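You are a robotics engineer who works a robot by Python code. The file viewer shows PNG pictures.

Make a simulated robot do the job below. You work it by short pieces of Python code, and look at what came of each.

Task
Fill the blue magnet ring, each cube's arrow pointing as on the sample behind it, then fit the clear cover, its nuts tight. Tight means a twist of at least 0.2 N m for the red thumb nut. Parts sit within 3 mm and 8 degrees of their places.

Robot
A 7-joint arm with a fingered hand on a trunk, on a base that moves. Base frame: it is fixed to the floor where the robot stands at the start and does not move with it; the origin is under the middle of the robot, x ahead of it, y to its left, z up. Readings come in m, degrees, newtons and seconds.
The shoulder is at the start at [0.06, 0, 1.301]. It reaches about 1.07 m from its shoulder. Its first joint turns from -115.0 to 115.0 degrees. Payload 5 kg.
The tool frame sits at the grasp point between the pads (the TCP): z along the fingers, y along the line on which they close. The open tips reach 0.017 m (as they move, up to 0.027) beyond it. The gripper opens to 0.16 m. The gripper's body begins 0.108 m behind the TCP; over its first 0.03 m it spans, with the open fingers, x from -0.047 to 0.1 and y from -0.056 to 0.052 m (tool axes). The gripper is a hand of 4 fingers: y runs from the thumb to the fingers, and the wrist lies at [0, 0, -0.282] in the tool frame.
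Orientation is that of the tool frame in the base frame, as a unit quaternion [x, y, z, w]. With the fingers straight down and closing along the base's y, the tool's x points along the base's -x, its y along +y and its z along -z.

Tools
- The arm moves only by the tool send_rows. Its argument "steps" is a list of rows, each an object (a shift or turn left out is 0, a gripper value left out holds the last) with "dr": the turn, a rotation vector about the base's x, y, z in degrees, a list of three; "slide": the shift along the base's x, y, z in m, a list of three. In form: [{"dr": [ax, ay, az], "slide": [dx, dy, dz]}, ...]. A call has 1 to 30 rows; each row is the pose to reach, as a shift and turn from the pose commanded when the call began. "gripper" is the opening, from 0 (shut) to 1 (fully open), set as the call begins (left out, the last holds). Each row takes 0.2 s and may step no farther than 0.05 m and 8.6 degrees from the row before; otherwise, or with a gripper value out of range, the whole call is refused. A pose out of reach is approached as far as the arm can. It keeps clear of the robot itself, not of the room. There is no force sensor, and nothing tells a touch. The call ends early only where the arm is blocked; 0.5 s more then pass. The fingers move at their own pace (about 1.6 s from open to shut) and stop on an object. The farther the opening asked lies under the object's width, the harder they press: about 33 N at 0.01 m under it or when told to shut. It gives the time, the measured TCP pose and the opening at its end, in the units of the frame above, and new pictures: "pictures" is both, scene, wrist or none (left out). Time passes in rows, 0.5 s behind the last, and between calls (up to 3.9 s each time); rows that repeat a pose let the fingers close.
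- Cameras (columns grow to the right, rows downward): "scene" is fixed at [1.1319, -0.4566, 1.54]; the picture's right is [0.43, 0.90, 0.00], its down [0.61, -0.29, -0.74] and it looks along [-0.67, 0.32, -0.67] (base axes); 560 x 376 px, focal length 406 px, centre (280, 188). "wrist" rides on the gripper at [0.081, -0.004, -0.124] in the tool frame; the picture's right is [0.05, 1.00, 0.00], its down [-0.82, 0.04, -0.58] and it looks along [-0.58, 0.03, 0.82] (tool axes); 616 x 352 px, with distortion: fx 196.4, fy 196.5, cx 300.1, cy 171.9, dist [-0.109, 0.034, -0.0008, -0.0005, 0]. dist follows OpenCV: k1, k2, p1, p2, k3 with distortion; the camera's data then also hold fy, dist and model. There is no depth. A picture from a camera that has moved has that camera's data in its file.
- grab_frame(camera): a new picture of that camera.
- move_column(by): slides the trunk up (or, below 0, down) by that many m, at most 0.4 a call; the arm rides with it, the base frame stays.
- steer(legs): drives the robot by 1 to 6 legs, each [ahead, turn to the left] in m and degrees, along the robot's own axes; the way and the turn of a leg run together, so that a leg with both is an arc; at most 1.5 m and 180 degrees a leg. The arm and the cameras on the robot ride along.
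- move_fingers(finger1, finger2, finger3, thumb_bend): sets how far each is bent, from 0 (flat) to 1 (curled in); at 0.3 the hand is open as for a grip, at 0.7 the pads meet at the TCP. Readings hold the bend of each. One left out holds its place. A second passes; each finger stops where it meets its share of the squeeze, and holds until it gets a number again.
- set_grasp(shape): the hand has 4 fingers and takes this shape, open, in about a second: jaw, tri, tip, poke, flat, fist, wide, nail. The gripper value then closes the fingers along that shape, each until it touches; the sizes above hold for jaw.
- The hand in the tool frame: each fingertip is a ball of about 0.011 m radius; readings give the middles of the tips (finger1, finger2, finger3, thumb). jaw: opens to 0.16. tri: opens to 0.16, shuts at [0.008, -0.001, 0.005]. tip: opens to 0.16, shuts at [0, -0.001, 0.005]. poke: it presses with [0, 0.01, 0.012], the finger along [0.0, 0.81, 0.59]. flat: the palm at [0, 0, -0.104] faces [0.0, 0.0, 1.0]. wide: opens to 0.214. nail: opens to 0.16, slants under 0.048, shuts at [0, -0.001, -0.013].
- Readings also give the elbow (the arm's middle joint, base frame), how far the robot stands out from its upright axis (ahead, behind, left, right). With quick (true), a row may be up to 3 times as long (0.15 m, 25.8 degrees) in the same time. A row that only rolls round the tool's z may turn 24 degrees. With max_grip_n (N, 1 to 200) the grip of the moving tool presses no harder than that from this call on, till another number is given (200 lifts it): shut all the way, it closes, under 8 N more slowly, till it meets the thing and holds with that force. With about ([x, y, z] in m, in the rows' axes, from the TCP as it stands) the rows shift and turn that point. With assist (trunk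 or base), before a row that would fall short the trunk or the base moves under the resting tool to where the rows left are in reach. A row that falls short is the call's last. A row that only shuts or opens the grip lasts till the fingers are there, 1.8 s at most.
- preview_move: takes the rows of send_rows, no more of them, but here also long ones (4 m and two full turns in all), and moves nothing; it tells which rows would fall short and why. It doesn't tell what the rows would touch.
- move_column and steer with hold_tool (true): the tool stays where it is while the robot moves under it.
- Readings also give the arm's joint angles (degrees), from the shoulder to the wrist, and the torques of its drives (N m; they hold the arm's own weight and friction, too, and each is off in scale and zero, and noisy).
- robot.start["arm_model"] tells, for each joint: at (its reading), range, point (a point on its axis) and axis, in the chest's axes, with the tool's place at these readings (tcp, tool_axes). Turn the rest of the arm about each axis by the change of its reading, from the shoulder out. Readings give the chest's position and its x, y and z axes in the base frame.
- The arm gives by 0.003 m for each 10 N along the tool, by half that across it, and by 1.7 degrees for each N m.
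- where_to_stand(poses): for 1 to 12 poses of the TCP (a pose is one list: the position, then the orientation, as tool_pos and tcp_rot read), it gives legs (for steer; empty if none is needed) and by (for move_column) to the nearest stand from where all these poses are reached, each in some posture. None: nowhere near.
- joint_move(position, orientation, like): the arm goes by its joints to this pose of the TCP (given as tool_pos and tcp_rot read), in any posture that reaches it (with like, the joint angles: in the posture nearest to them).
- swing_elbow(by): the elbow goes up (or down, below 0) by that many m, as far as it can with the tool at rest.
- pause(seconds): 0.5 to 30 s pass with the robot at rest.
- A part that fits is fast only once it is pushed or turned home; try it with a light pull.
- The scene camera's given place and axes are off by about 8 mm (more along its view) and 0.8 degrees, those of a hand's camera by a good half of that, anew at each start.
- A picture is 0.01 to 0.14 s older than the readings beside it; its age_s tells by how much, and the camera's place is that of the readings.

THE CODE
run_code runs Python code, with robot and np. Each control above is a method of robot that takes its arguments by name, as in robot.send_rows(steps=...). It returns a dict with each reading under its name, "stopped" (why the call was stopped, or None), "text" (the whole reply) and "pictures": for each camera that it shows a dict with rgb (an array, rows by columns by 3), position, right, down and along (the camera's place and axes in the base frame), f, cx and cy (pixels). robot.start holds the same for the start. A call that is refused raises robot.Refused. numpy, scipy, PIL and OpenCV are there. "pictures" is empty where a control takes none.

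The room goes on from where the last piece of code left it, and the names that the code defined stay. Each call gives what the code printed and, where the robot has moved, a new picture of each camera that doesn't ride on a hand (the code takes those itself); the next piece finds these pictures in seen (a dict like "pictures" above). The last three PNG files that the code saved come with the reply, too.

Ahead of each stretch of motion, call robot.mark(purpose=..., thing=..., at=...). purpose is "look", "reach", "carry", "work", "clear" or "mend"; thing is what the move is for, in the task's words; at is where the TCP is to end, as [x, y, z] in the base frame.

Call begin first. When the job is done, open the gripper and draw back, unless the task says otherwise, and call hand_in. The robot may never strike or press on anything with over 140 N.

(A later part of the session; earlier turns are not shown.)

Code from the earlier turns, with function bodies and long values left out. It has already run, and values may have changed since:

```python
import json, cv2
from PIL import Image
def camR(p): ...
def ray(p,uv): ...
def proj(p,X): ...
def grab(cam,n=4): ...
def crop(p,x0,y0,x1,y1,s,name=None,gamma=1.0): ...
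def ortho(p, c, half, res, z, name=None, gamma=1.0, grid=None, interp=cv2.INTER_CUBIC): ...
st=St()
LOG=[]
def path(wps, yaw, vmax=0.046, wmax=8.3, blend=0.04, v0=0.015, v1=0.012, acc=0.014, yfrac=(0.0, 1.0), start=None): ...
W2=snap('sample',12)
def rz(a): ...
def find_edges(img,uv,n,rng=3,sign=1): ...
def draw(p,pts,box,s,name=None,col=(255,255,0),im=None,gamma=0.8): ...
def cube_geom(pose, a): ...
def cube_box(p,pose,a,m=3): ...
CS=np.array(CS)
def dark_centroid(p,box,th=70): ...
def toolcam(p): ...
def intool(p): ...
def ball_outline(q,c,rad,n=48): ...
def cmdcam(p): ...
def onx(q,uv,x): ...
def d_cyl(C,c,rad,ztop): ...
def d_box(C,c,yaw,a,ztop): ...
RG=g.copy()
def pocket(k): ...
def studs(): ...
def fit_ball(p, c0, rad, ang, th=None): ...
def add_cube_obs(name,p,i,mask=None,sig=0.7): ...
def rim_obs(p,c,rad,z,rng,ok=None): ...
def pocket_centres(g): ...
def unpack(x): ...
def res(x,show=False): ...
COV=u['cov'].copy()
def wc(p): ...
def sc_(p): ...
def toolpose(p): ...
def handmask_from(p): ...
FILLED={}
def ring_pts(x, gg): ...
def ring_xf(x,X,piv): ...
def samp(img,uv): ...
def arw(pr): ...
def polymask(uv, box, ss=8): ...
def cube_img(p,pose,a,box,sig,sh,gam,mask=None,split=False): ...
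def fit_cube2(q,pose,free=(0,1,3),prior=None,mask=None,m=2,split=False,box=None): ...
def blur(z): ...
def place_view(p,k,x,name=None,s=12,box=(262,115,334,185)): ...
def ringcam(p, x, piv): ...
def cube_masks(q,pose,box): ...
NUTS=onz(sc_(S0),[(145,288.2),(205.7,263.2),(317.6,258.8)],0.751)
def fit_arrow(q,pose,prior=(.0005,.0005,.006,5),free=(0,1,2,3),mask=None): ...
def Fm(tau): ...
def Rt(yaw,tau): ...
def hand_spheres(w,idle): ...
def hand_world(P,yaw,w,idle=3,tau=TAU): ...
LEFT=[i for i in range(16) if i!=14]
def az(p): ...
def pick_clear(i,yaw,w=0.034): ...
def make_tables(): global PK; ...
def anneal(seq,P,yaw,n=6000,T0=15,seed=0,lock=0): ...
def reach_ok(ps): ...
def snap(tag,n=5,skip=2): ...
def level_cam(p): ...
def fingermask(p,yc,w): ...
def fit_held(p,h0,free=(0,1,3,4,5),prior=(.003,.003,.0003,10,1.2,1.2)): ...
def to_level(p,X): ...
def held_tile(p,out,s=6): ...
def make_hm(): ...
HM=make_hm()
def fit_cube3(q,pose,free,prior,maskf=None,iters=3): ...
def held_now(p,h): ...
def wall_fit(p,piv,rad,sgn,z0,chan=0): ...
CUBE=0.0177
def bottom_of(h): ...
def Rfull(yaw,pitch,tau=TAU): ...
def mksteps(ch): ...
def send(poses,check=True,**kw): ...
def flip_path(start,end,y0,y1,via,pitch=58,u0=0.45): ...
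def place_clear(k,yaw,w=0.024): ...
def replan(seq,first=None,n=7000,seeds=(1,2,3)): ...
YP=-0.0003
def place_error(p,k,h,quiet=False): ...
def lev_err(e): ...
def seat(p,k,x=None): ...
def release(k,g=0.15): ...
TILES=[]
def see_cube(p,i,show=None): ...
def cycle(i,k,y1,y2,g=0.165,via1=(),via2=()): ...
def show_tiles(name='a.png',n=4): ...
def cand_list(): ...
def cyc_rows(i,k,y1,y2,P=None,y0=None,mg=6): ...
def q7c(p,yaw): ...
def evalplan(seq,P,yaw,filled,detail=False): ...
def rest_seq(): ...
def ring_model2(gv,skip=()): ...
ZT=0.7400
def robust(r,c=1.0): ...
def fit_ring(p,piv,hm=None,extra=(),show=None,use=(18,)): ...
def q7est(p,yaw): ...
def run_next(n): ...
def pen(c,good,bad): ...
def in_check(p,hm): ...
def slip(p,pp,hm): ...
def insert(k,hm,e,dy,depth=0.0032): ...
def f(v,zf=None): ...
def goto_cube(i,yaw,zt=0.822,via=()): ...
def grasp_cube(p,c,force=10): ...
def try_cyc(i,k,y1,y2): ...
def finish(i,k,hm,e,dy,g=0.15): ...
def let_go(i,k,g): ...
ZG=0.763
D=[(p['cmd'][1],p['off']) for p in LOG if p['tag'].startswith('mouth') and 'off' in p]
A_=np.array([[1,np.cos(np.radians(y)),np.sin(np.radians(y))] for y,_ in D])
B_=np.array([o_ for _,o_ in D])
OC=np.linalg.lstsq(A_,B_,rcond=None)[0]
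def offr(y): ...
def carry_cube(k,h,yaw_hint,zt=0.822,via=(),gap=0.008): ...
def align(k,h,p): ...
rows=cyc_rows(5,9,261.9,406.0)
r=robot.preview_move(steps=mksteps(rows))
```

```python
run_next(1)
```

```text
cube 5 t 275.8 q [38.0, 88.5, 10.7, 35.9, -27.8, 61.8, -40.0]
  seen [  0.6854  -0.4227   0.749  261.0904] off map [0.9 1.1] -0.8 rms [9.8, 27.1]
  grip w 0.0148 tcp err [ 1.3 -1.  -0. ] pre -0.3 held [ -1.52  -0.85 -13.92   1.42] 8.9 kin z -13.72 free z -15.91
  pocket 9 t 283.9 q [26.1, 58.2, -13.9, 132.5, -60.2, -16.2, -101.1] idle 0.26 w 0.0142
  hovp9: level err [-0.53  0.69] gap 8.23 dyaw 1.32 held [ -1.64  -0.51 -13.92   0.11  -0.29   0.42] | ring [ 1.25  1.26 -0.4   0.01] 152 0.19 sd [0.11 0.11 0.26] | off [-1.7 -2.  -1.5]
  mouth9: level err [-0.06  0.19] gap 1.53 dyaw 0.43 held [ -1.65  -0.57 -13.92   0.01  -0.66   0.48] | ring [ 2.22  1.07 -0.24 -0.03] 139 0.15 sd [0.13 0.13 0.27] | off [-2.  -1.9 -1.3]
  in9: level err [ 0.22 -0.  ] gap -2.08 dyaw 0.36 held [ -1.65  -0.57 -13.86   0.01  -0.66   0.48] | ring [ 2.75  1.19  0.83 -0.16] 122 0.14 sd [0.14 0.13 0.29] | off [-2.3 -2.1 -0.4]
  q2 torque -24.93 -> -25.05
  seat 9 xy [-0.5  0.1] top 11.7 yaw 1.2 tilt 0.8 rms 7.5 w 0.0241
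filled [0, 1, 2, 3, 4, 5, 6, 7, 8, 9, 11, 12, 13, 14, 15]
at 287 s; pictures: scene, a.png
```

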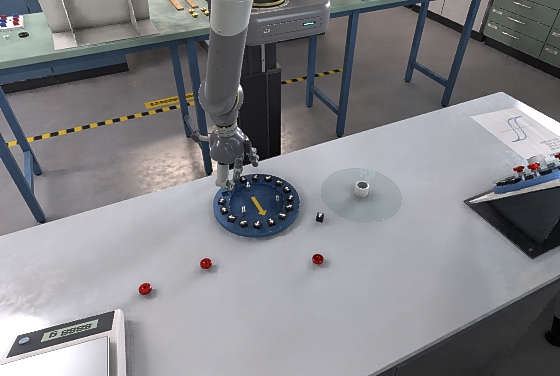

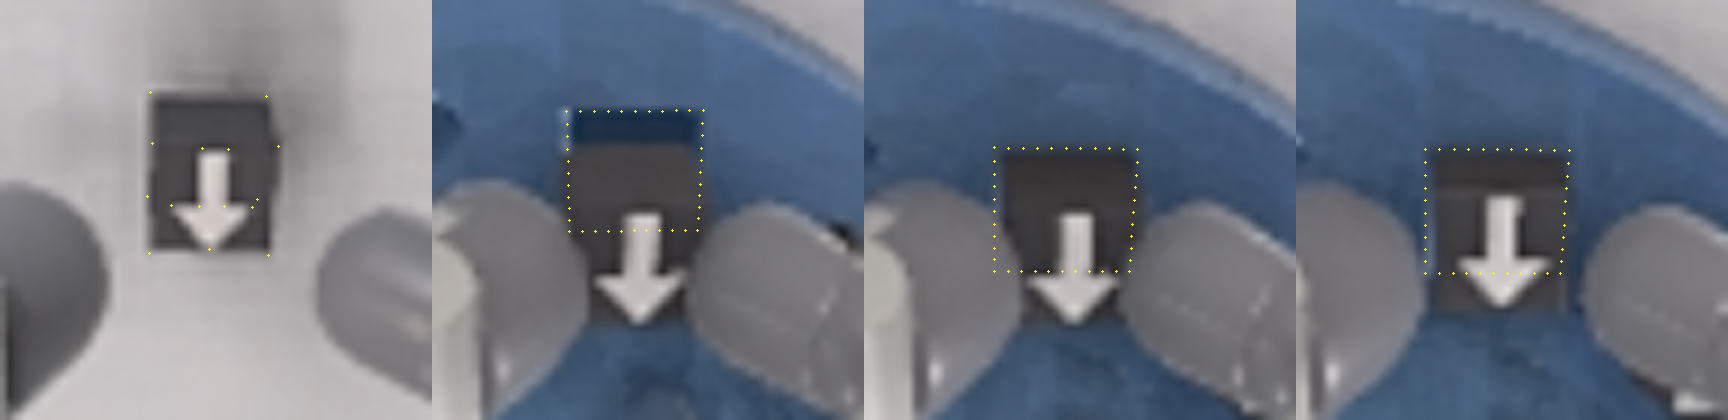

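```python
run_next(1)
```

```text
cube 12 t 289.5 q [26.0, 61.8, 22.2, 112.7, -65.3, 23.7, -98.4]
  seen [  0.4975  -0.0301   0.749  135.0185] off map [1.6 1.8] -1.1 rms [10.6, 29.7]
  grip w 0.0153 tcp err [ 0.2 -1.6 -0.6] pre -0.8 held [ -0.02   0.17 -13.59  91.03] 7.6 kin z -13.39 free z -16.04
  pocket 10 t 294.9 q [43.9, 56.4, -1.4, 128.3, -56.2, -5.1, -76.1] idle 0.26 w 0.0146
  hovp10: level err [0.57 1.  ] gap 8.77 dyaw -0.69 held [ -0.24   0.13 -13.59  91.41  -0.06  -0.15] | ring [ 1.08  2.5   0.37 -0.3 ] 169 0.17 sd [0.19 0.19 0.27] | off [-3.5 -2.2 -0.8]
  mouth10: level err [ 0.66 -0.48] gap 0.06 dyaw 0.21 held [ -0.31   0.13 -13.59  91.38  -0.01   0.13] | ring [ 1.74  1.21 -0.25  0.06] 155 0.16 sd [0.36 0.35 0.27] | off [-3.9 -1.3 -2.3]
  mouth10: level err [-1.42  0.6 ] gap 1.71 dyaw -0.07 held [ -0.28   0.13 -13.59  91.38  -0.01   0.  ] | ring [ 1.7  -0.48  0.44 -0.11] 154 0.12 sd [0.18 0.2  0.26] | off [-2.4 -2.1 -1.8]
  mouth10: level err [-0.06  0.02] gap 1.91 dyaw -0.17 held [ -0.28   0.13 -13.59  91.42   0.    -0.04] | ring [ 2.03  0.09  0.33 -0.18] 160 0.13 sd [0.18 0.2  0.26] | off [-2.7 -1.9 -0.8]
  in10: level err [0.21 0.25] gap -2.16 dyaw 0.06 held [ -0.28   0.13 -13.54  91.42   0.    -0.04] | ring [ 1.27 -0.84  0.21  0.02] 143 0.12 sd [0.36 0.36 0.27] | off [-2.9 -2.1 -0.2]
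  q2 torque -26.47 -> -24.19
  seat 10 xy [-0.2  0.1] top 10.3 yaw -0.6 tilt 2.8 rms 8.5 w 0.023
filled [0, 1, 2, 3, 4, 5, 6, 7, 8, 9, 10, 11, 12, 13, 14, 15]
at 299 s; pictures: scene, a.png
```

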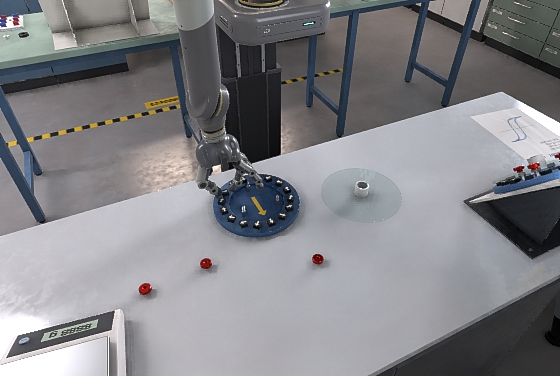

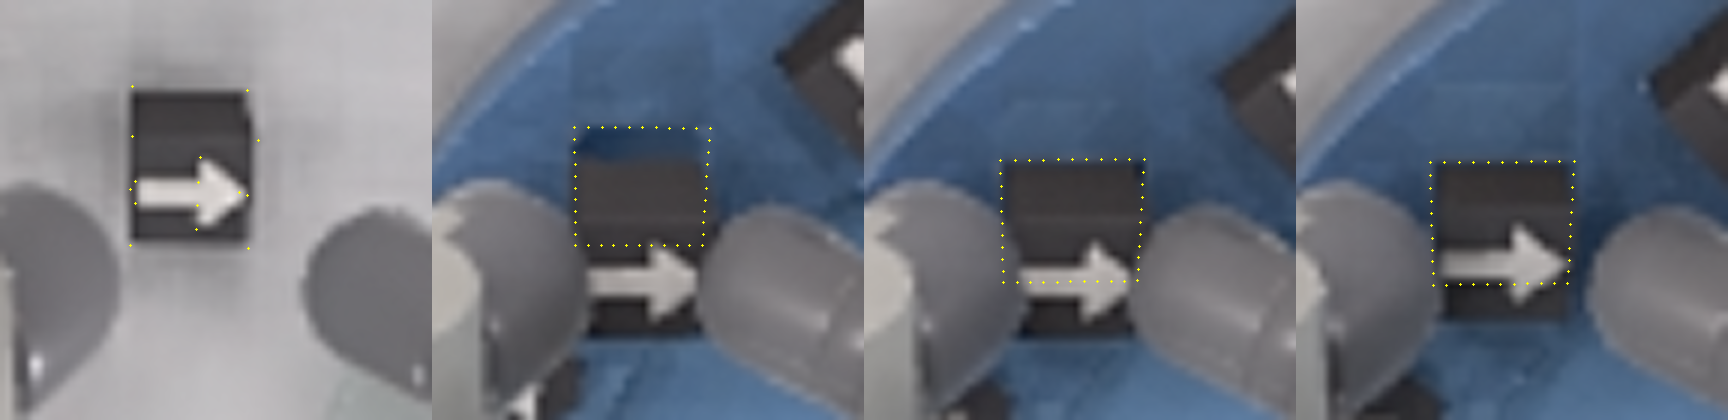

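```python
print(COV)
cands=[]
allp=[(j,p) for j,p in enumerate(LOG)]+[(n,globals()[n]) for n in ['W1','W2','W3','W4','W5','W6','W7','W8','p11'] if n in globals()]
for j,p in allp:
    q=wc(p);c=np.r_[COV[:2],0.743]
    d=(c-q['position'])@camR(q)
    if d[2]<0.03: continue
    t=np.radians(np.arange(0,360,30));pts=c+np.c_[np.cos(t),np.sin(t),0*t]*0.0585
    cz=(pts-q['position'])@camR(q)
    if cz[:,2].min()<0.03 or (np.hypot(cz[:,0],cz[:,1])/cz[:,2]).max()>2.2: continue
    uv=proj(q,pts);ins=((uv[:,0]>0)&(uv[:,0]<616)&(uv[:,1]>0)&(uv[:,1]<352)).mean()
    if ins>0.6: cands.append((np.linalg.norm(d),j,p.get('tag'),ins,uv.mean(0)))
cands.sort(key=lambda t:t[0])
for c in cands[:25]: print(c)
```

```text
[0.4582 0.1252 0.7428 0.1166]
(np.float64(0.23372468996803056), 36, 'grip', np.float64(0.6666666666666666), array([ 31.9903, 125.1728]))
(np.float64(0.2533620677178244), 35, 'hov15', np.float64(0.8333333333333334), array([ 85.3595, 131.7228]))
(np.float64(0.2606383236552849), 154, 'pre', np.float64(1.0), array([411.6432, 211.2172]))
(np.float64(0.260833782469347), 155, 'grip', np.float64(1.0), array([411.6168, 211.2284]))
(np.float64(0.2710175292875247), 27, 'grip', np.float64(0.75), array([ 63.7765, 184.9898]))
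(np.float64(0.2757968024878295), 153, 'hov12', np.float64(1.0), array([397.7023, 197.0106]))
(np.float64(0.2770865937007857), 26, 'hov14', np.float64(0.8333333333333334), array([ 74.8166, 177.6584]))
(np.float64(0.2865322177187938), 96, 'rel5', np.float64(0.6666666666666666), array([586.6982,  74.0825]))
(np.float64(0.2865665616207824), 95, 'in5', np.float64(0.6666666666666666), array([587.6463,  73.1997]))
(np.float64(0.2891540924526755), 94, 'mouth5', np.float64(0.6666666666666666), array([574.4068,  77.0993]))
(np.float64(0.289597838175729), 137, 'in3', np.float64(1.0), array([134.9304, 214.6887]))
(np.float64(0.2897568411276127), 138, 'rel3', np.float64(1.0), array([134.8491, 214.6332]))
(np.float64(0.2899904141955186), 93, 'mouth5', np.float64(0.6666666666666666), array([586.2807,  76.0348]))
(np.float64(0.2903648843901843), 135, 'mouth3', np.float64(1.0), array([138.1141, 214.8838]))
(np.float64(0.29160908379311773), 136, 'mouth3', np.float64(1.0), array([136.5161, 212.7852]))
(np.float64(0.29284097106450074), 134, 'mouth3', np.float64(1.0), array([138.2196, 213.101 ]))
(np.float64(0.2954905253817654), 92, 'hovp5', np.float64(0.75), array([556.2512,  82.7077]))
(np.float64(0.2971843045184688), 34, 'rel2', np.float64(1.0), array([490.7241, 163.0601]))
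(np.float64(0.2973066946559036), 33, 'in2', np.float64(1.0), array([490.8208, 162.3404]))
(np.float64(0.2978902231452316), 31, 'mouth2', np.float64(1.0), array([489.992 , 160.1096]))
(np.float64(0.2981775927191719), 106, 'hovp3', np.float64(1.0), array([141.7108, 209.5352]))
(np.float64(0.2981775927191719), 107, 'slip3', np.float64(1.0), array([141.7108, 209.5352]))
(np.float64(0.2983764161102675), 133, 'hovp3', np.float64(1.0), array([144.1702, 209.58  ]))
(np.float64(0.29986934277323424), 32, 'mouth2', np.float64(1.0), array([486.8733, 159.6677]))
(np.float64(0.300212741748129), 29, 'mouth2', np.float64(1.0), array([482.9687, 163.0783]))
at 299 s; pictures: none, as the robot has not moved
```

```python
def enh(im,lo=None,hi=None):
    g=im.astype(np.float32);c=g[g.shape[0]//4:-g.shape[0]//4,g.shape[1]//4:-g.shape[1]//4]
    m=np.median(c,(0,1));return np.clip((g-m)*4+128,0,255).astype(np.uint8)
ims=[]
for j in (36,35,154,153,27,26,137,34):
    im=ortho(wc(LOG[j]),COV[:2],0.13,0.0006,0.743,grid=None);ims.append(enh(im))
Image.fromarray(np.vstack([np.hstack(ims[:4]),np.hstack(ims[4:])])).save('a.png')
crop(LOG[153],300,130,520,300,6,'b.png')
```

```text
at 299 s; pictures: a.png, b.png
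```

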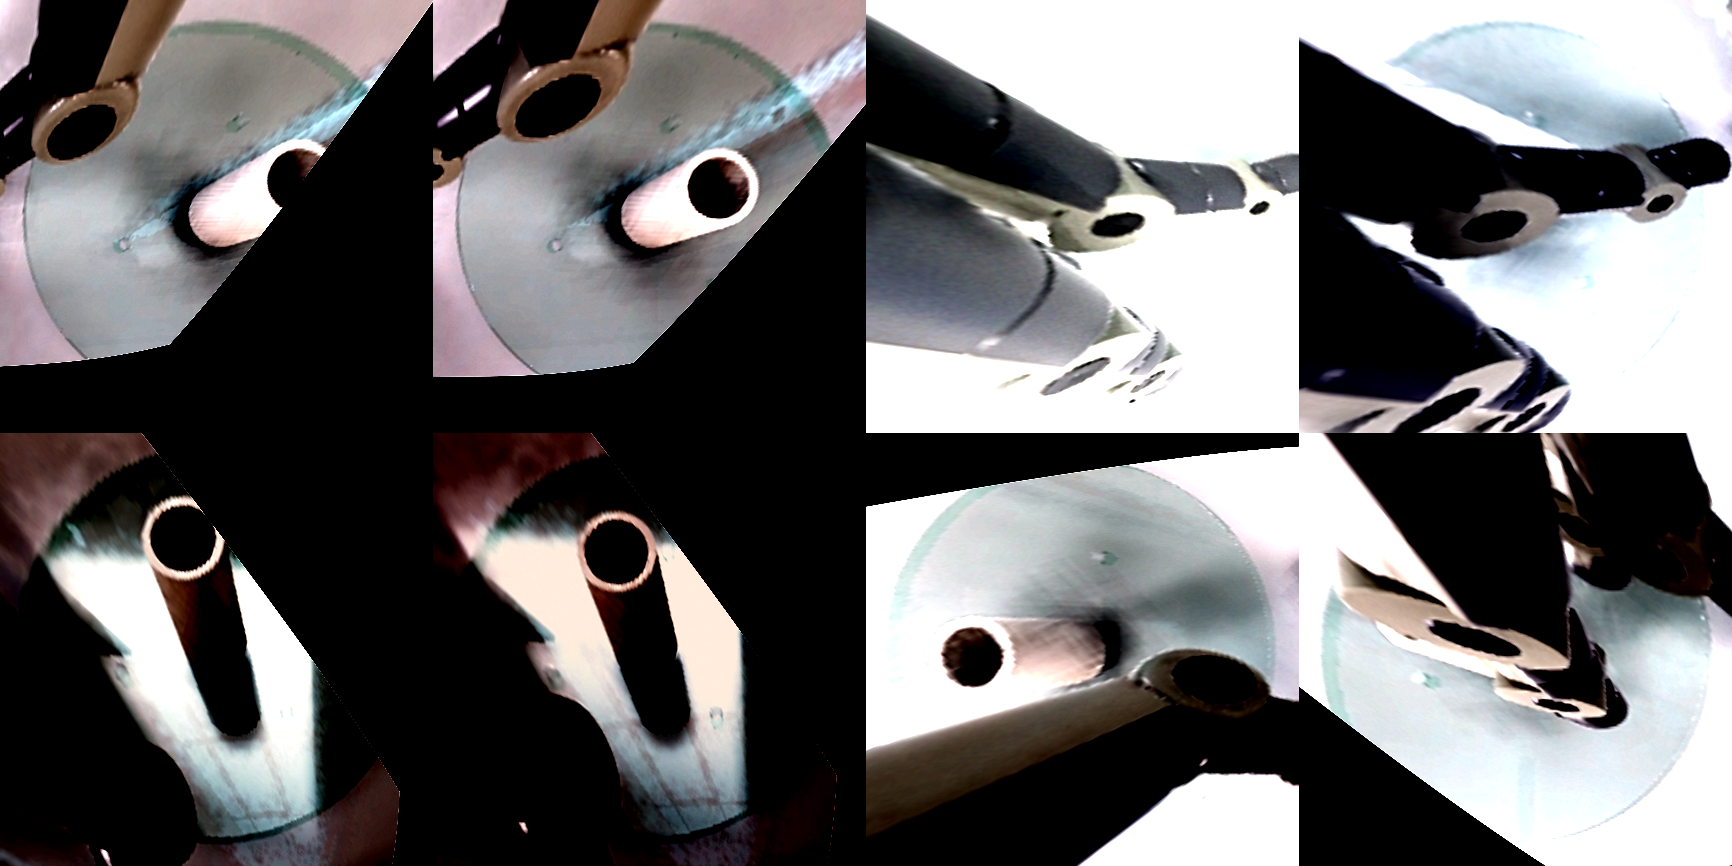

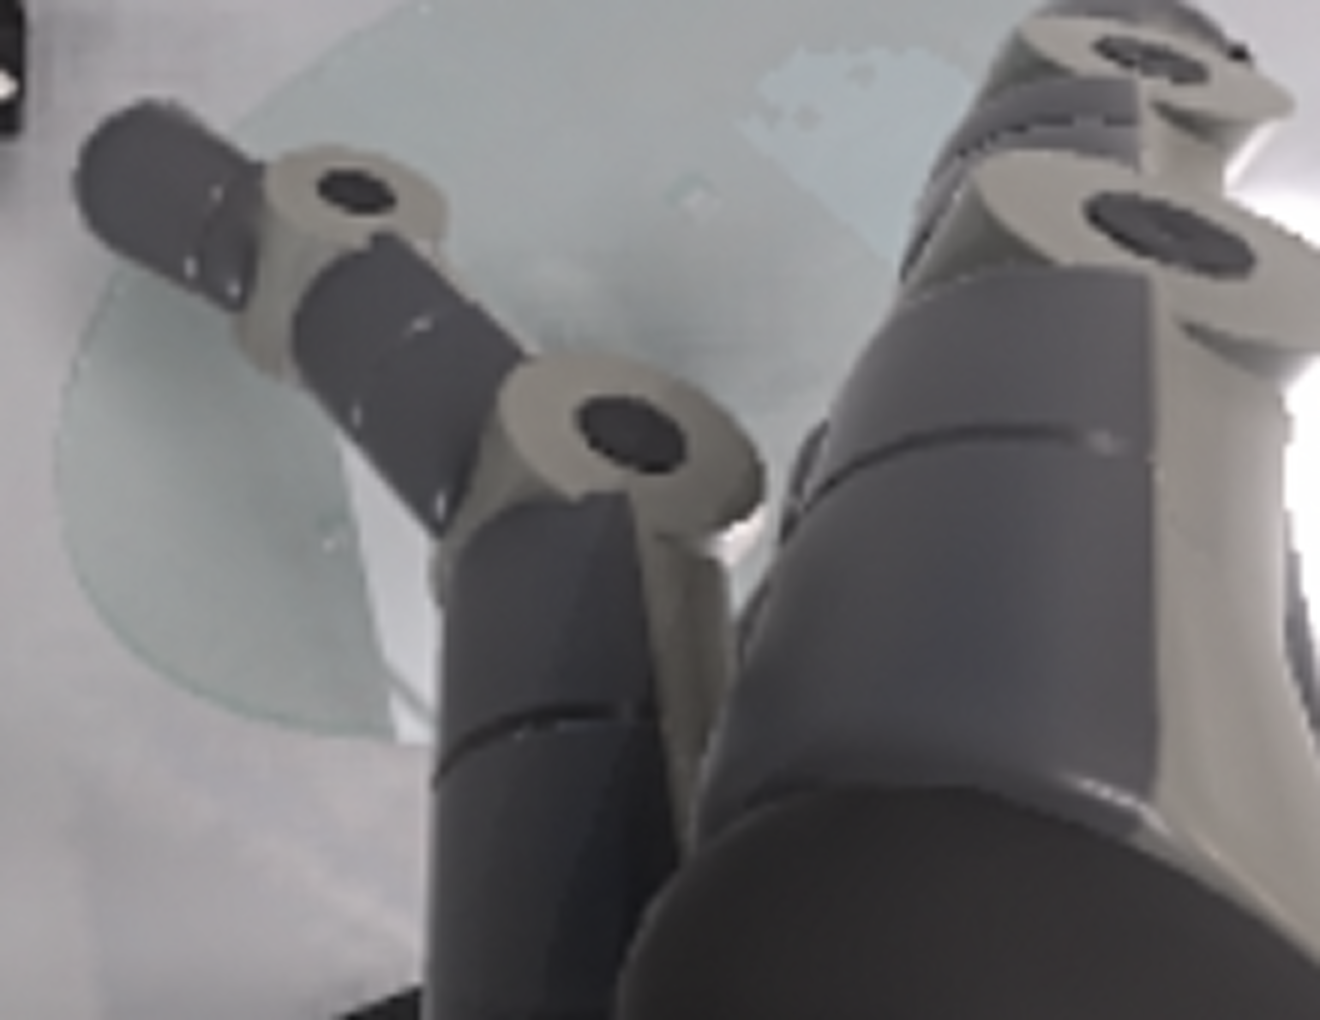

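```python
print(NUTS)
def best_views(X,n=8,rmax=1.3):
    out=[]
    for j,p in allp:
        q=wc(p);d=(np.array(X)-q['position'])@camR(q)
        if d[2]<0.03 or np.hypot(d[0],d[1])/d[2]>rmax: continue
        uv=proj(q,X)[0]
        if not(20<uv[0]<596 and 20<uv[1]<332): continue
        if HM[int(uv[1]),int(uv[0])]: continue
        out.append((np.linalg.norm(d),j,p,uv))
    out.sort(key=lambda t:t[0]);return out[:n]
ims=[]
for N_ in NUTS:
    row=[]
    for d,j,p,uv in best_views(np.r_[N_[:2],0.748],6):
        u,v=int(uv[0]),int(uv[1]);u=np.clip(u,28,616-28);v=np.clip(v,28,352-28)
        im=crop(p,u-28,v-28,u+28,v+28,5,gamma=0.7).copy();cv2.putText(im,'%s %.3f'%(j,d),(5,15),0,0.5,(255,255,0),1);row.append(im)
    ims.append(np.hstack(row))
Image.fromarray(np.vstack(ims)).save('a.png')
ims=[]
for S_ in studs():
    row=[]
    for d,j,p,uv in best_views(np.r_[S_[:2],0.77],6):
        u,v=int(uv[0]),int(uv[1]);u=np.clip(u,28,616-28);v=np.clip(v,28,352-28)
        im=crop(p,u-28,v-28,u+28,v+28,5,gamma=0.7).copy();cv2.putText(im,'%s %.3f'%(j,d),(5,15),0,0.5,(255,255,0),1);row.append(im)
    ims.append(np.hstack(row))
Image.fromarray(np.vstack(ims)).save('b.png')
uv=proj(wc(W2),[0.685,0.512,0.865])[0];print(uv)
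u,v=int(uv[0]),int(uv[1]);crop(W2,max(0,u-100),max(0,v-90),u+100,v+90,6,'c.png',gamma=0.8)
```

```text
[[ 0.5241 -0.5032  0.751 ]
 [ 0.5154 -0.3572  0.751 ]
 [ 0.6189 -0.108   0.751 ]]
[288.8235 201.7452]
at 299 s; pictures: a.png, b.png, c.png
```

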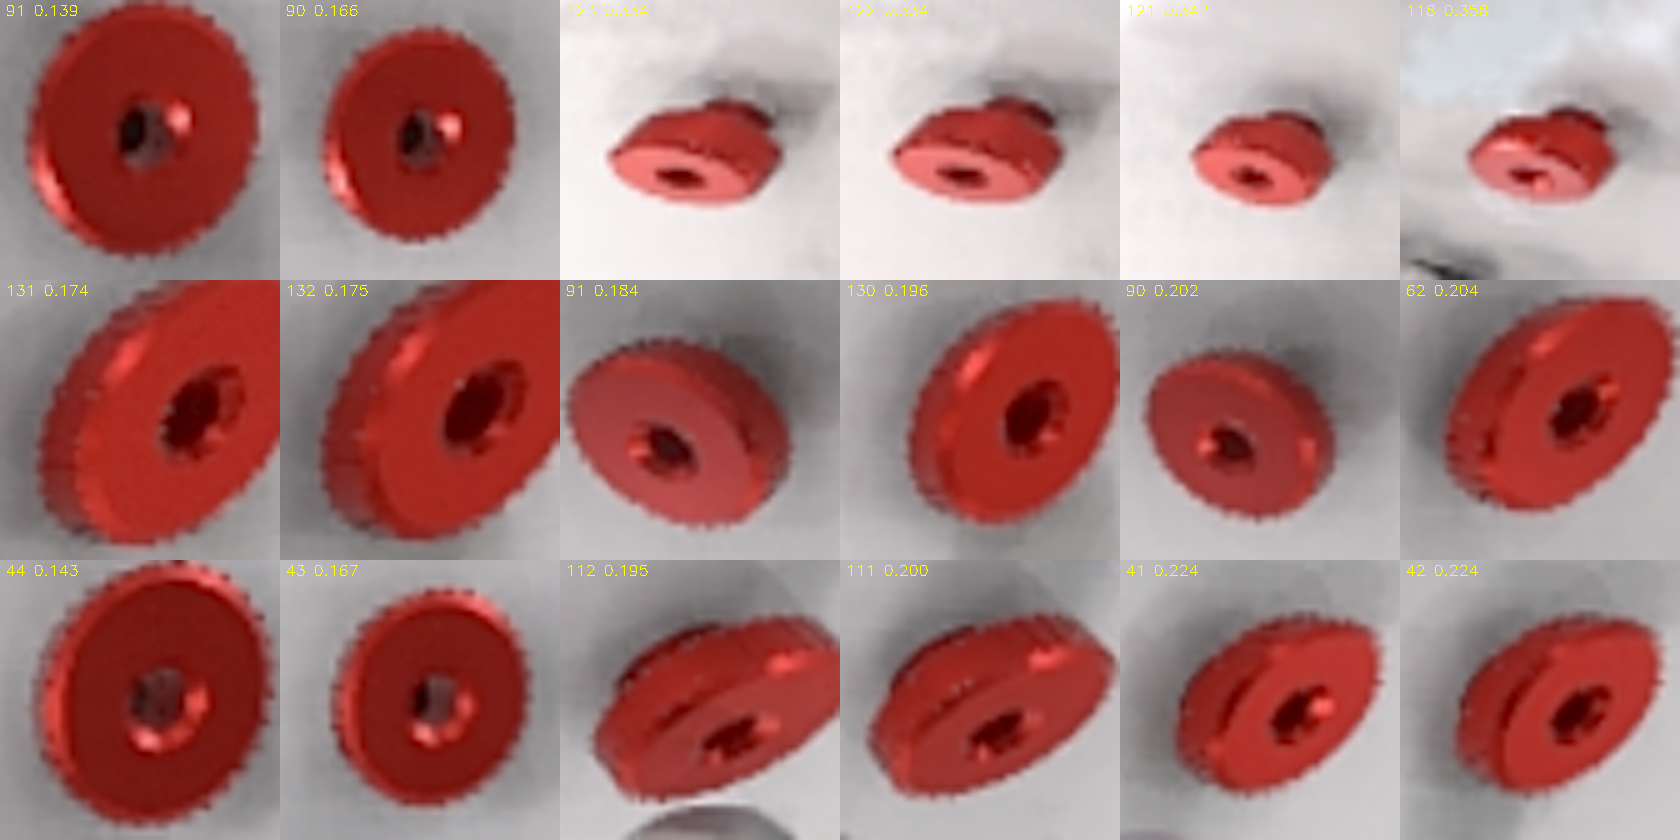

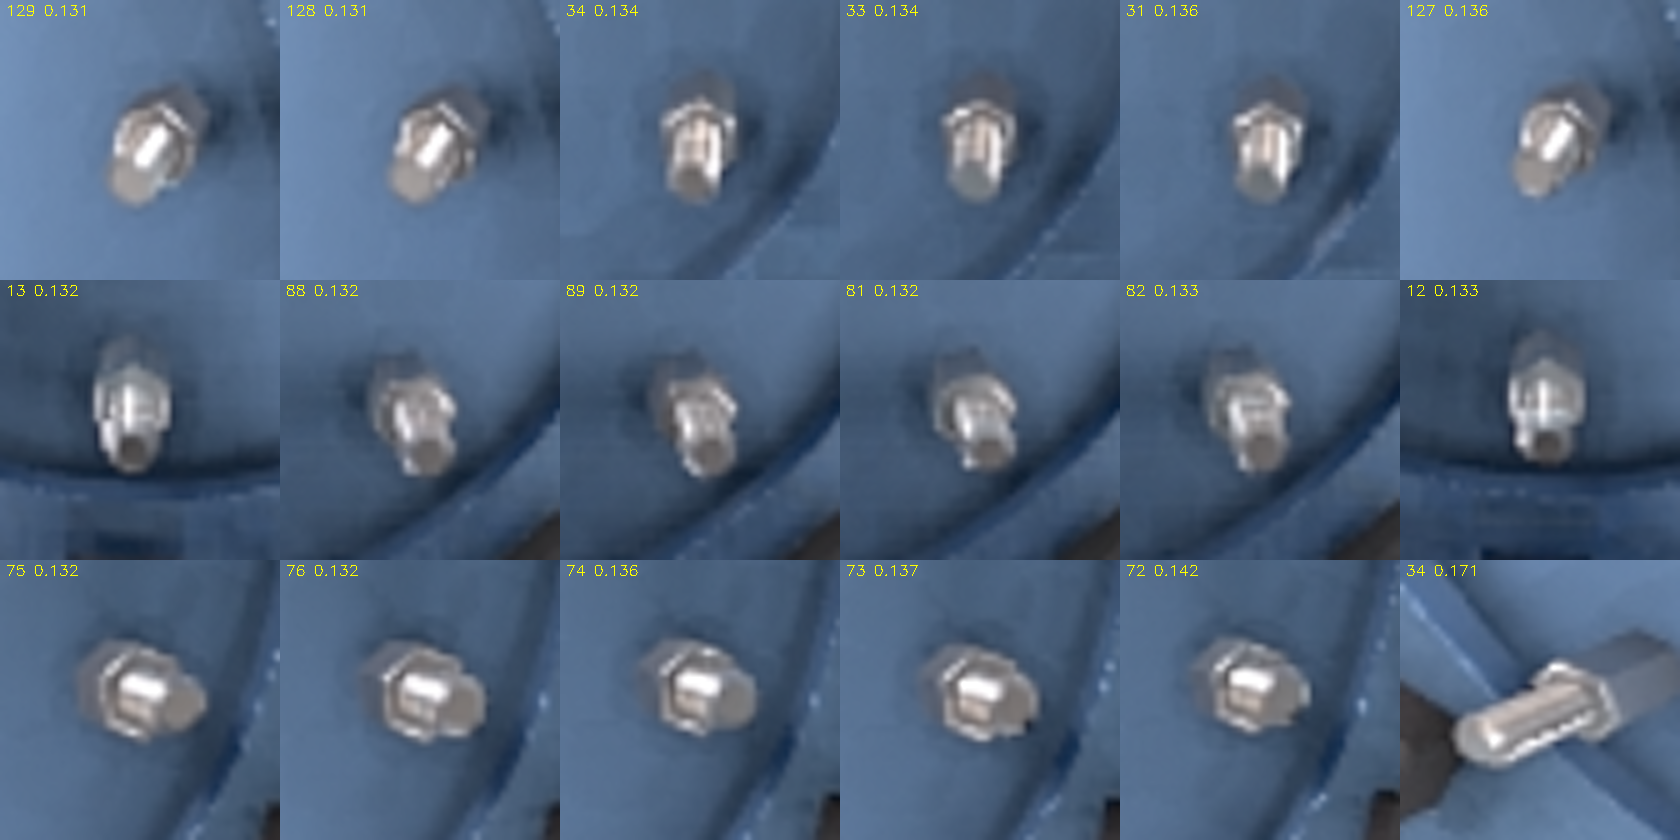

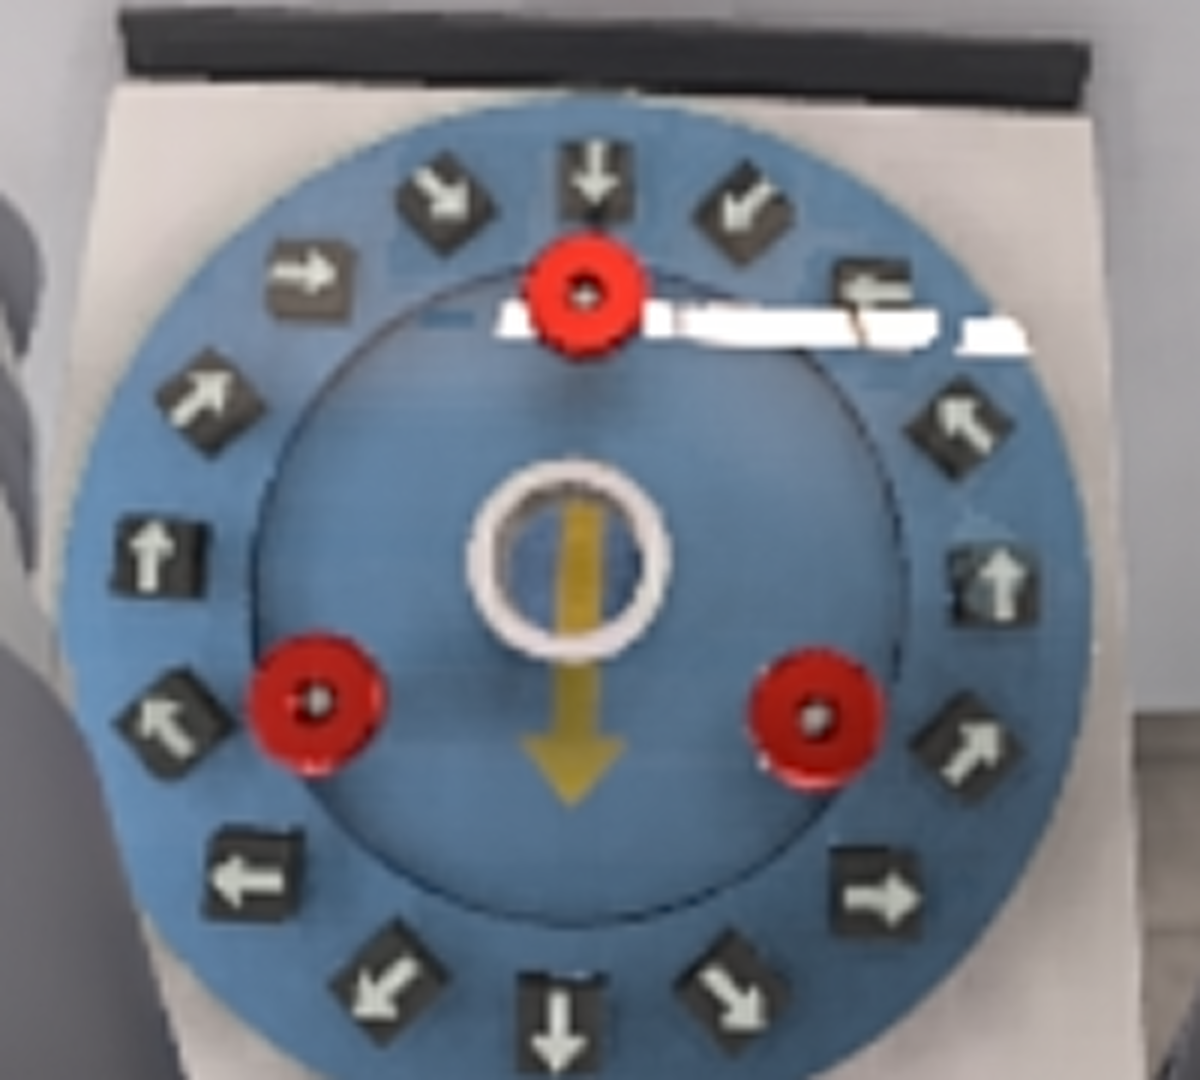

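```python
from scipy.ndimage import gaussian_filter, map_coordinates, distance_transform_edt
from scipy.optimize import least_squares
def redness(p):
    I=p['rgb'];return (I[...,0]-0.5*(I[...,1]+I[...,2]))
def red_contour(p,uv,R_=60):
    I=p['rgb'];r=redness(p);m=(r>28)&(I[...,0]>1.35*I[...,1])
    m=cv2.morphologyEx(m.astype(np.uint8),cv2.MORPH_CLOSE,np.ones((3,3),np.uint8))
    n,lab,stt,cen=cv2.connectedComponentsWithStats(m)
    if n<2: return None
    j=1+np.argmin(np.linalg.norm(cen[1:]-uv,axis=1)+1e3*(stt[1:,4]<30))
    if np.linalg.norm(cen[j]-uv)>25: return None
    cs,_=cv2.findContours((lab==j).astype(np.uint8),cv2.RETR_EXTERNAL,cv2.CHAIN_APPROX_NONE);c=max(cs,key=len)[:,0].astype(float)
    from scipy.ndimage import gaussian_filter1d
    cs_=gaussian_filter1d(c,2,axis=0,mode='wrap');t=np.roll(cs_,-1,0)-np.roll(cs_,1,0);t/=np.linalg.norm(t,axis=1,keepdims=True)+1e-9
    nn=np.c_[t[:,1],-t[:,0]];nn*=np.sign(np.sum(nn*(cs_-cs_.mean(0)),1).mean())
    e,w=find_edges(gaussian_filter(I[...,1],0.4),cs_,nn,2,1)
    ok=w>6
    return e[ok]
def cyl_dist(o,v,c,r,z0,z1):
    # signed miss distance (in m) of rays against an upright cylinder
    zs=np.linspace(z0,z1,25);t=(zs[None,:]-o[2])/v[:,2:3];X=o[None,None,:2]+t[...,None]*v[:,None,:2]-c
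    d=np.linalg.norm(X,axis=2);i=d.argmin(1);Xm=X[np.arange(len(v)),i];dm=d.min(1)
    n=Xm/dm[:,None];vh=v[:,:2]/v[:,2:3];k=1/np.sqrt(1+np.sum(n*vh,1)**2)
    return (dm-r)*k/np.abs(t[np.arange(len(v)),i])/np.linalg.norm(v,axis=1)*196
obs=[]
for a,N_ in enumerate(NUTS):
    for d,j,p,uv in best_views(np.r_[N_[:2],0.75],40,1.45):
        if d>0.37 or p.get('tag') in('pre',): continue
        e=red_contour(p,uv)
        if e is None or len(e)<40: continue
        e=e[samp(HM*1.,e)<.01]
        if len(e)<30: continue
        q=wc(p);obs.append((a,j,q,e,ray(q,e)))
print(len(obs),[(o[0],o[1]) for o in obs])
def f(x,split=False):
    Rh,zt,zb,Rc=x[:4]*1e-3;out=[]
    for n,(a,j,q,e,v) in enumerate(obs):
        c=NUTS[a][:2]+x[4+2*a:6+2*a]*1e-3;o=q['position']+x[10+3*n:13+3*n]*1e-3
        r=np.minimum(cyl_dist(o,v,c,Rh,ZT+zb,ZT+zt),cyl_dist(o,v,c,Rc,ZT,ZT+zb));out.append(r)
    if split: return out
    return np.r_[np.concatenate([robust(r/0.4)/np.sqrt(len(r)/25) for r in out]),x[10:]/0.8]
x0=np.r_[14.5,16,10,7.5,np.zeros(6+3*len(obs))]
o=least_squares(f,x0,diff_step=None,x_scale=1.0,max_nfev=25);print(o.x[:10],np.sqrt(np.diag(np.linalg.inv(o.jac.T@o.jac)))[:10])
print([round(float(np.median(np.abs(r))),2) for r in f(o.x,True)])
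NX=o.x.copy()
```

```text
58 [(0, 91), (0, 90), (0, 123), (0, 121), (0, 118), (0, 120), (0, 119), (0, 117), (0, 116), (1, 132), (1, 91), (1, 130), (1, 90), (1, 62), (1, 63), (1, 61), (1, 60), (1, 123), (1, 146), (1, 121), (1, 75), (1, 76), (1, 74), (1, 73), (1, 72), (1, 41), (1, 42), (1, 40), (1, 39), (1, 38), (1, 37), (1, 30), (1, 32), (1, 28), (2, 44), (2, 43), (2, 112), (2, 111), (2, 41), (2, 42), (2, 40), (2, 38), (2, 39), (2, 37), (2, 153), (2, 141), (2, 98), (2, 139), (2, 115), (2, 97), (2, 113), (2, 31), (2, 33), (2, 34), (2, 29), (2, 30), (2, 32), (2, 28)]
[13.5526 14.7913  7.6365  7.0753  2.0677  0.6298  0.5863  0.7328 -0.4723  0.4714] [0.0288 0.1059 0.1169 0.1075 0.3251 0.3657 0.1788 0.2256 0.2215 0.1804]
[0.2, 0.19, 0.11, 0.1, 0.12, 0.11, 0.12, 0.09, 0.11, 0.18, 0.14, 0.16, 0.13, 0.13, 0.12, 0.13, 0.16, 0.15, 0.11, 0.1, 0.12, 0.11, 0.1, 0.13, 0.1, 0.14, 0.14, 0.11, 0.16, 0.19, 0.15, 0.12, 0.11, 0.08, 0.28, 0.18, 0.15, 0.11, 0.15, 0.16, 0.11, 0.14, 0.12, 0.12, 0.11, 0.14, 0.2, 0.17, 0.09, 0.1, 0.11, 0.16, 0.15, 0.2, 0.14, 0.18, 0.14, 0.18]
at 299 s; pictures: none, as the robot has not moved
```

```python
def circ(c,r,z,n=24,a0=0):
    t=np.radians(a0+np.arange(n)*360/n);return np.c_[c[0]+r*np.cos(t),c[1]+r*np.sin(t),np.full(n,z)]
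rp=[(j,p) for j,p in enumerate(LOG) if 'x' in p and p['tag'][:4] in('hovp','mout')]
print(len(rp),rp[0][1].keys())
```

```text
52 dict_keys(['position', 'right', 'down', 'along', 'f', 'cx', 'cy', 'fy', 'dist', 'model', 'age_s', 'rgb', 'tag', 'read', 'cmd', 'tau', 'off', 'x'])
at 299 s; pictures: none, as the robot has not moved
```

```python
import re
RC={}
for j,p in rp:
    k=int(re.findall(r'\d+',p['tag'])[0]);RC[j]=ringcam(p,p['x'],np.r_[pocket(k),RG[2]])
views=[]
for j,q in RC.items():
    for a,S_ in enumerate(studs()):
        X=np.r_[S_,0.772];v=X-q['position'];d=v@camR(q)
        if d[2]<0.03 or np.hypot(d[0],d[1])/d[2]>1.3: continue
        uv=proj(q,[np.r_[S_,0.755],X,np.r_[S_,0.783]])
        if uv.min()<25 or uv[:,0].max()>590 or uv[:,1].max()>327 or samp(HM*1.,uv).max()>0: continue
        views.append((np.linalg.norm(uv[0]-uv[2]),j,a))
views.sort(reverse=True);seen_=set();sel=[]
for l,j,a in views:
    key=(LOG[j]['tag'].replace('hovp','').replace('mouth',''),a)
    if key in seen_: continue
    seen_.add(key);sel.append((j,a))
print(sel[:24])
def studtile(j,a,zs,zt,s=9):
    q=RC[j];S_=studs()[a];uv=proj(q,np.r_[S_,0.772])[0];u,v=int(uv[0]),int(uv[1]);box=(u-24,v-24,u+24,v+24)
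    im=draw(LOG[j],proj(q,circ(S_,0.0055,zs,16)),box,s);im=draw(LOG[j],proj(q,np.r_[circ(S_,0.0024,zt,12),circ(S_,0.003,zt-.001,12)]),box,s,im=im,col=(255,0,0));cv2.putText(im,'%d/%d'%(j,a),(5,15),0,0.5,(255,255,0),1);return im
ims=[studtile(j,a,0.7655,0.7815) for j,a in sel[:12]]
Image.fromarray(np.vstack([np.hstack(ims[i:i+4]) for i in(0,4,8)])).save('a.png')
```

```text
[(40, 1), (87, 0), (29, 2), (118, 1), (143, 0), (55, 1), (100, 1), (74, 1), (55, 0), (61, 1), (157, 2), (93, 0), (150, 1), (93, 2), (150, 0), (55, 2), (40, 0), (135, 0), (67, 1), (30, 0), (127, 0), (80, 1), (74, 2)]
at 299 s; pictures: a.png
```

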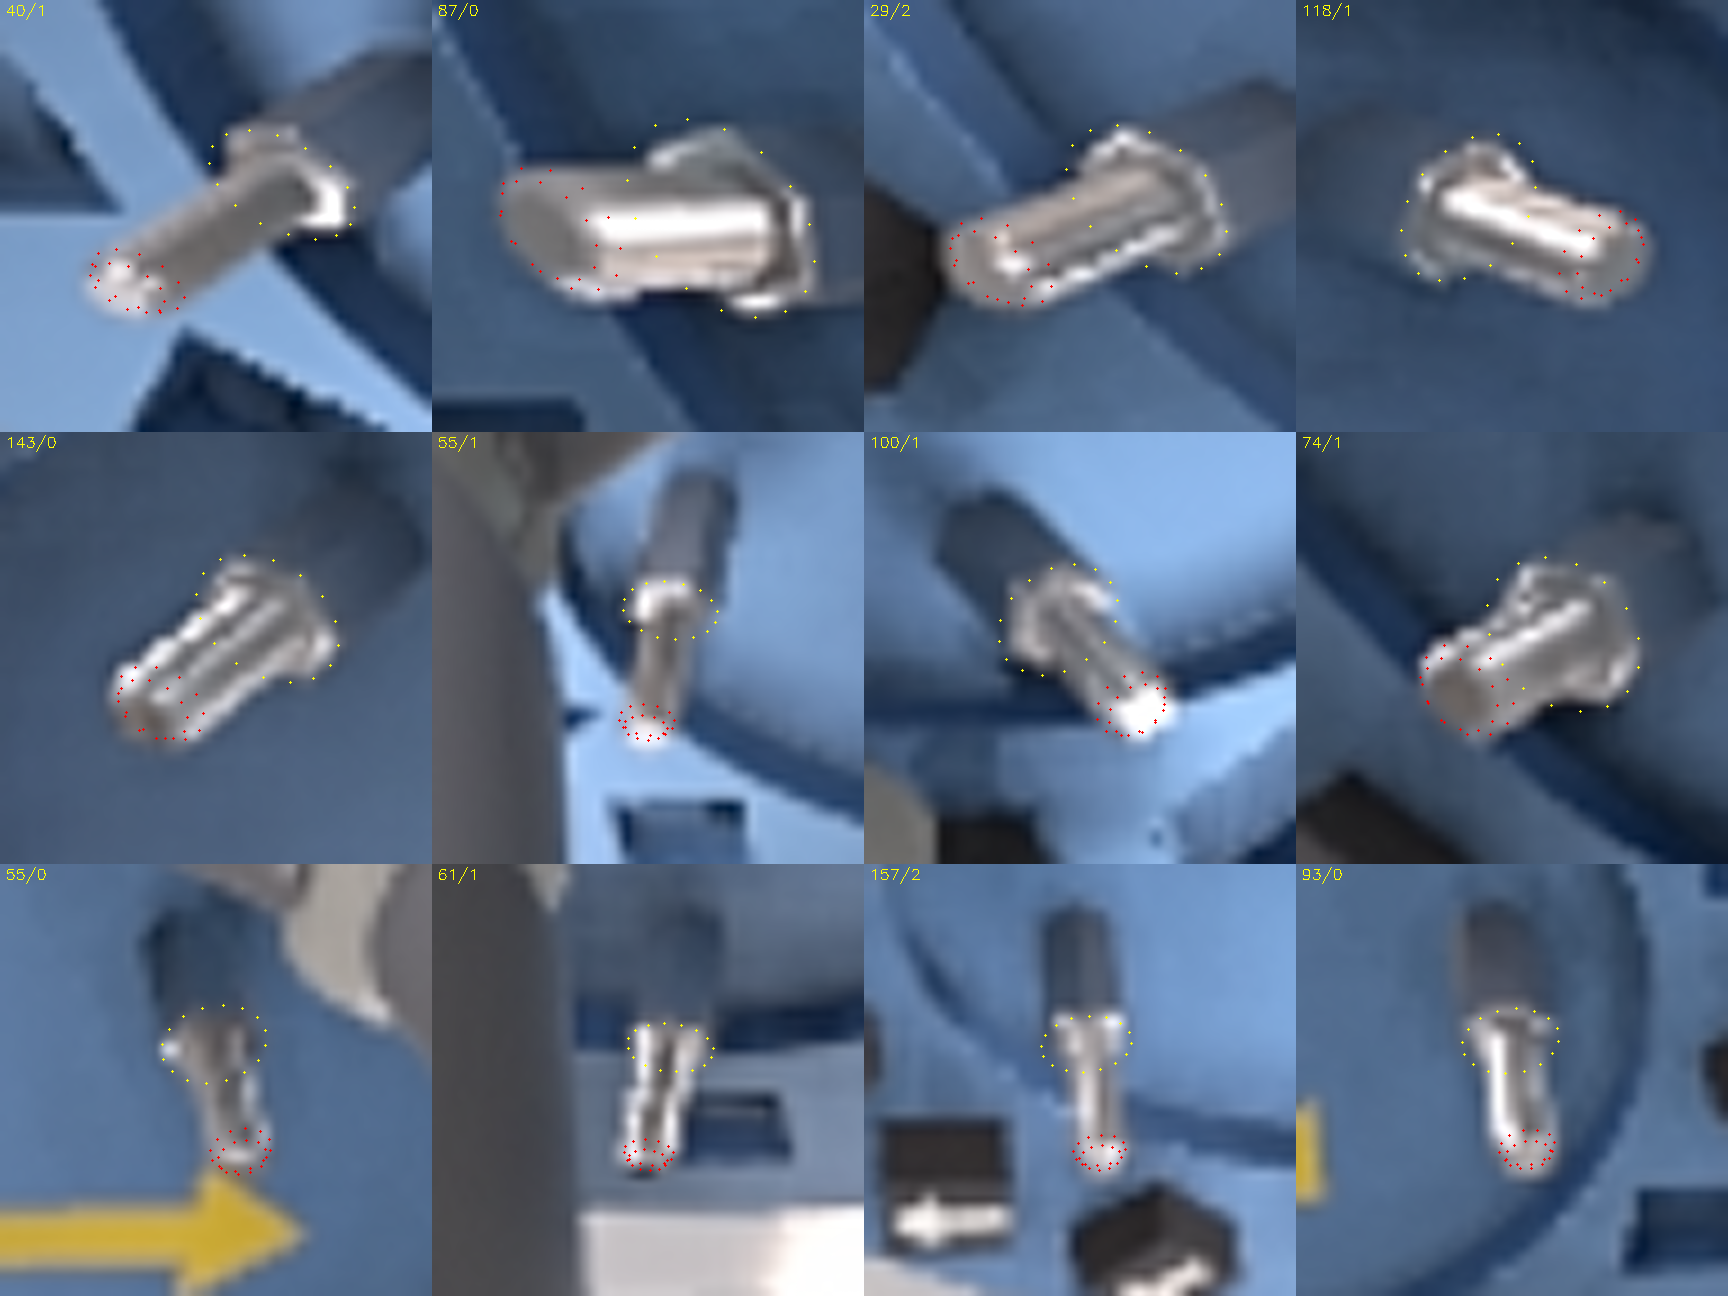

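```python
print(YP,ZG,CUBE)
def cube_tile(p,q,k,s=7):
    pose=np.r_[pocket(k),RG[2]+0.001,RG[3]+45*k];V,A=cube_geom(pose,CUBE);V=V[V[:,2]>RG[2]]
    uv=proj(q,np.r_[pocket(k),0.763])[0];u,v=int(uv[0]),int(uv[1]);u=int(np.clip(u,24,592));v=int(np.clip(v,24,328));box=(u-24,v-24,u+24,v+24)
    im=draw(p,np.r_[proj(q,V),proj(q,A)],box,s,gamma=0.7);cv2.putText(im,'%d %s'%(k,p['tag']),(5,15),0,0.5,(255,255,0),1);return im
order=list(FILLED);when={k:max(j for j,p in enumerate(LOG) if p['tag']=='rel%d'%k) for k in order}
ims=[]
for k in range(16):
    best=None
    for j in sorted(RC,reverse=True):
        if j<=when[k]: break
        q=RC[j];X=np.r_[pocket(k),0.763];d=(X-q['position'])@camR(q)
        if d[2]<0.03 or np.hypot(d[0],d[1])/d[2]>1.35: continue
        uv=proj(q,circ(pocket(k),0.012,0.763,8))
        if uv.min()<3 or uv[:,0].max()>612 or uv[:,1].max()>348 or samp(HM*1.,uv).mean()>0.2: continue
        best=j;break
    ims.append(cube_tile(LOG[best],RC[best],k) if best else np.zeros((336,336,3),np.uint8))
Image.fromarray(np.vstack([np.hstack(ims[i:i+4]) for i in(0,4,8,12)])).save('a.png')
S=grab('scene',6);crop(S,200,160,320,250,11,'b.png',gamma=0.75)
```

```text
-0.0003 0.763 0.0177
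at 299 s; pictures: a.png, b.png
```

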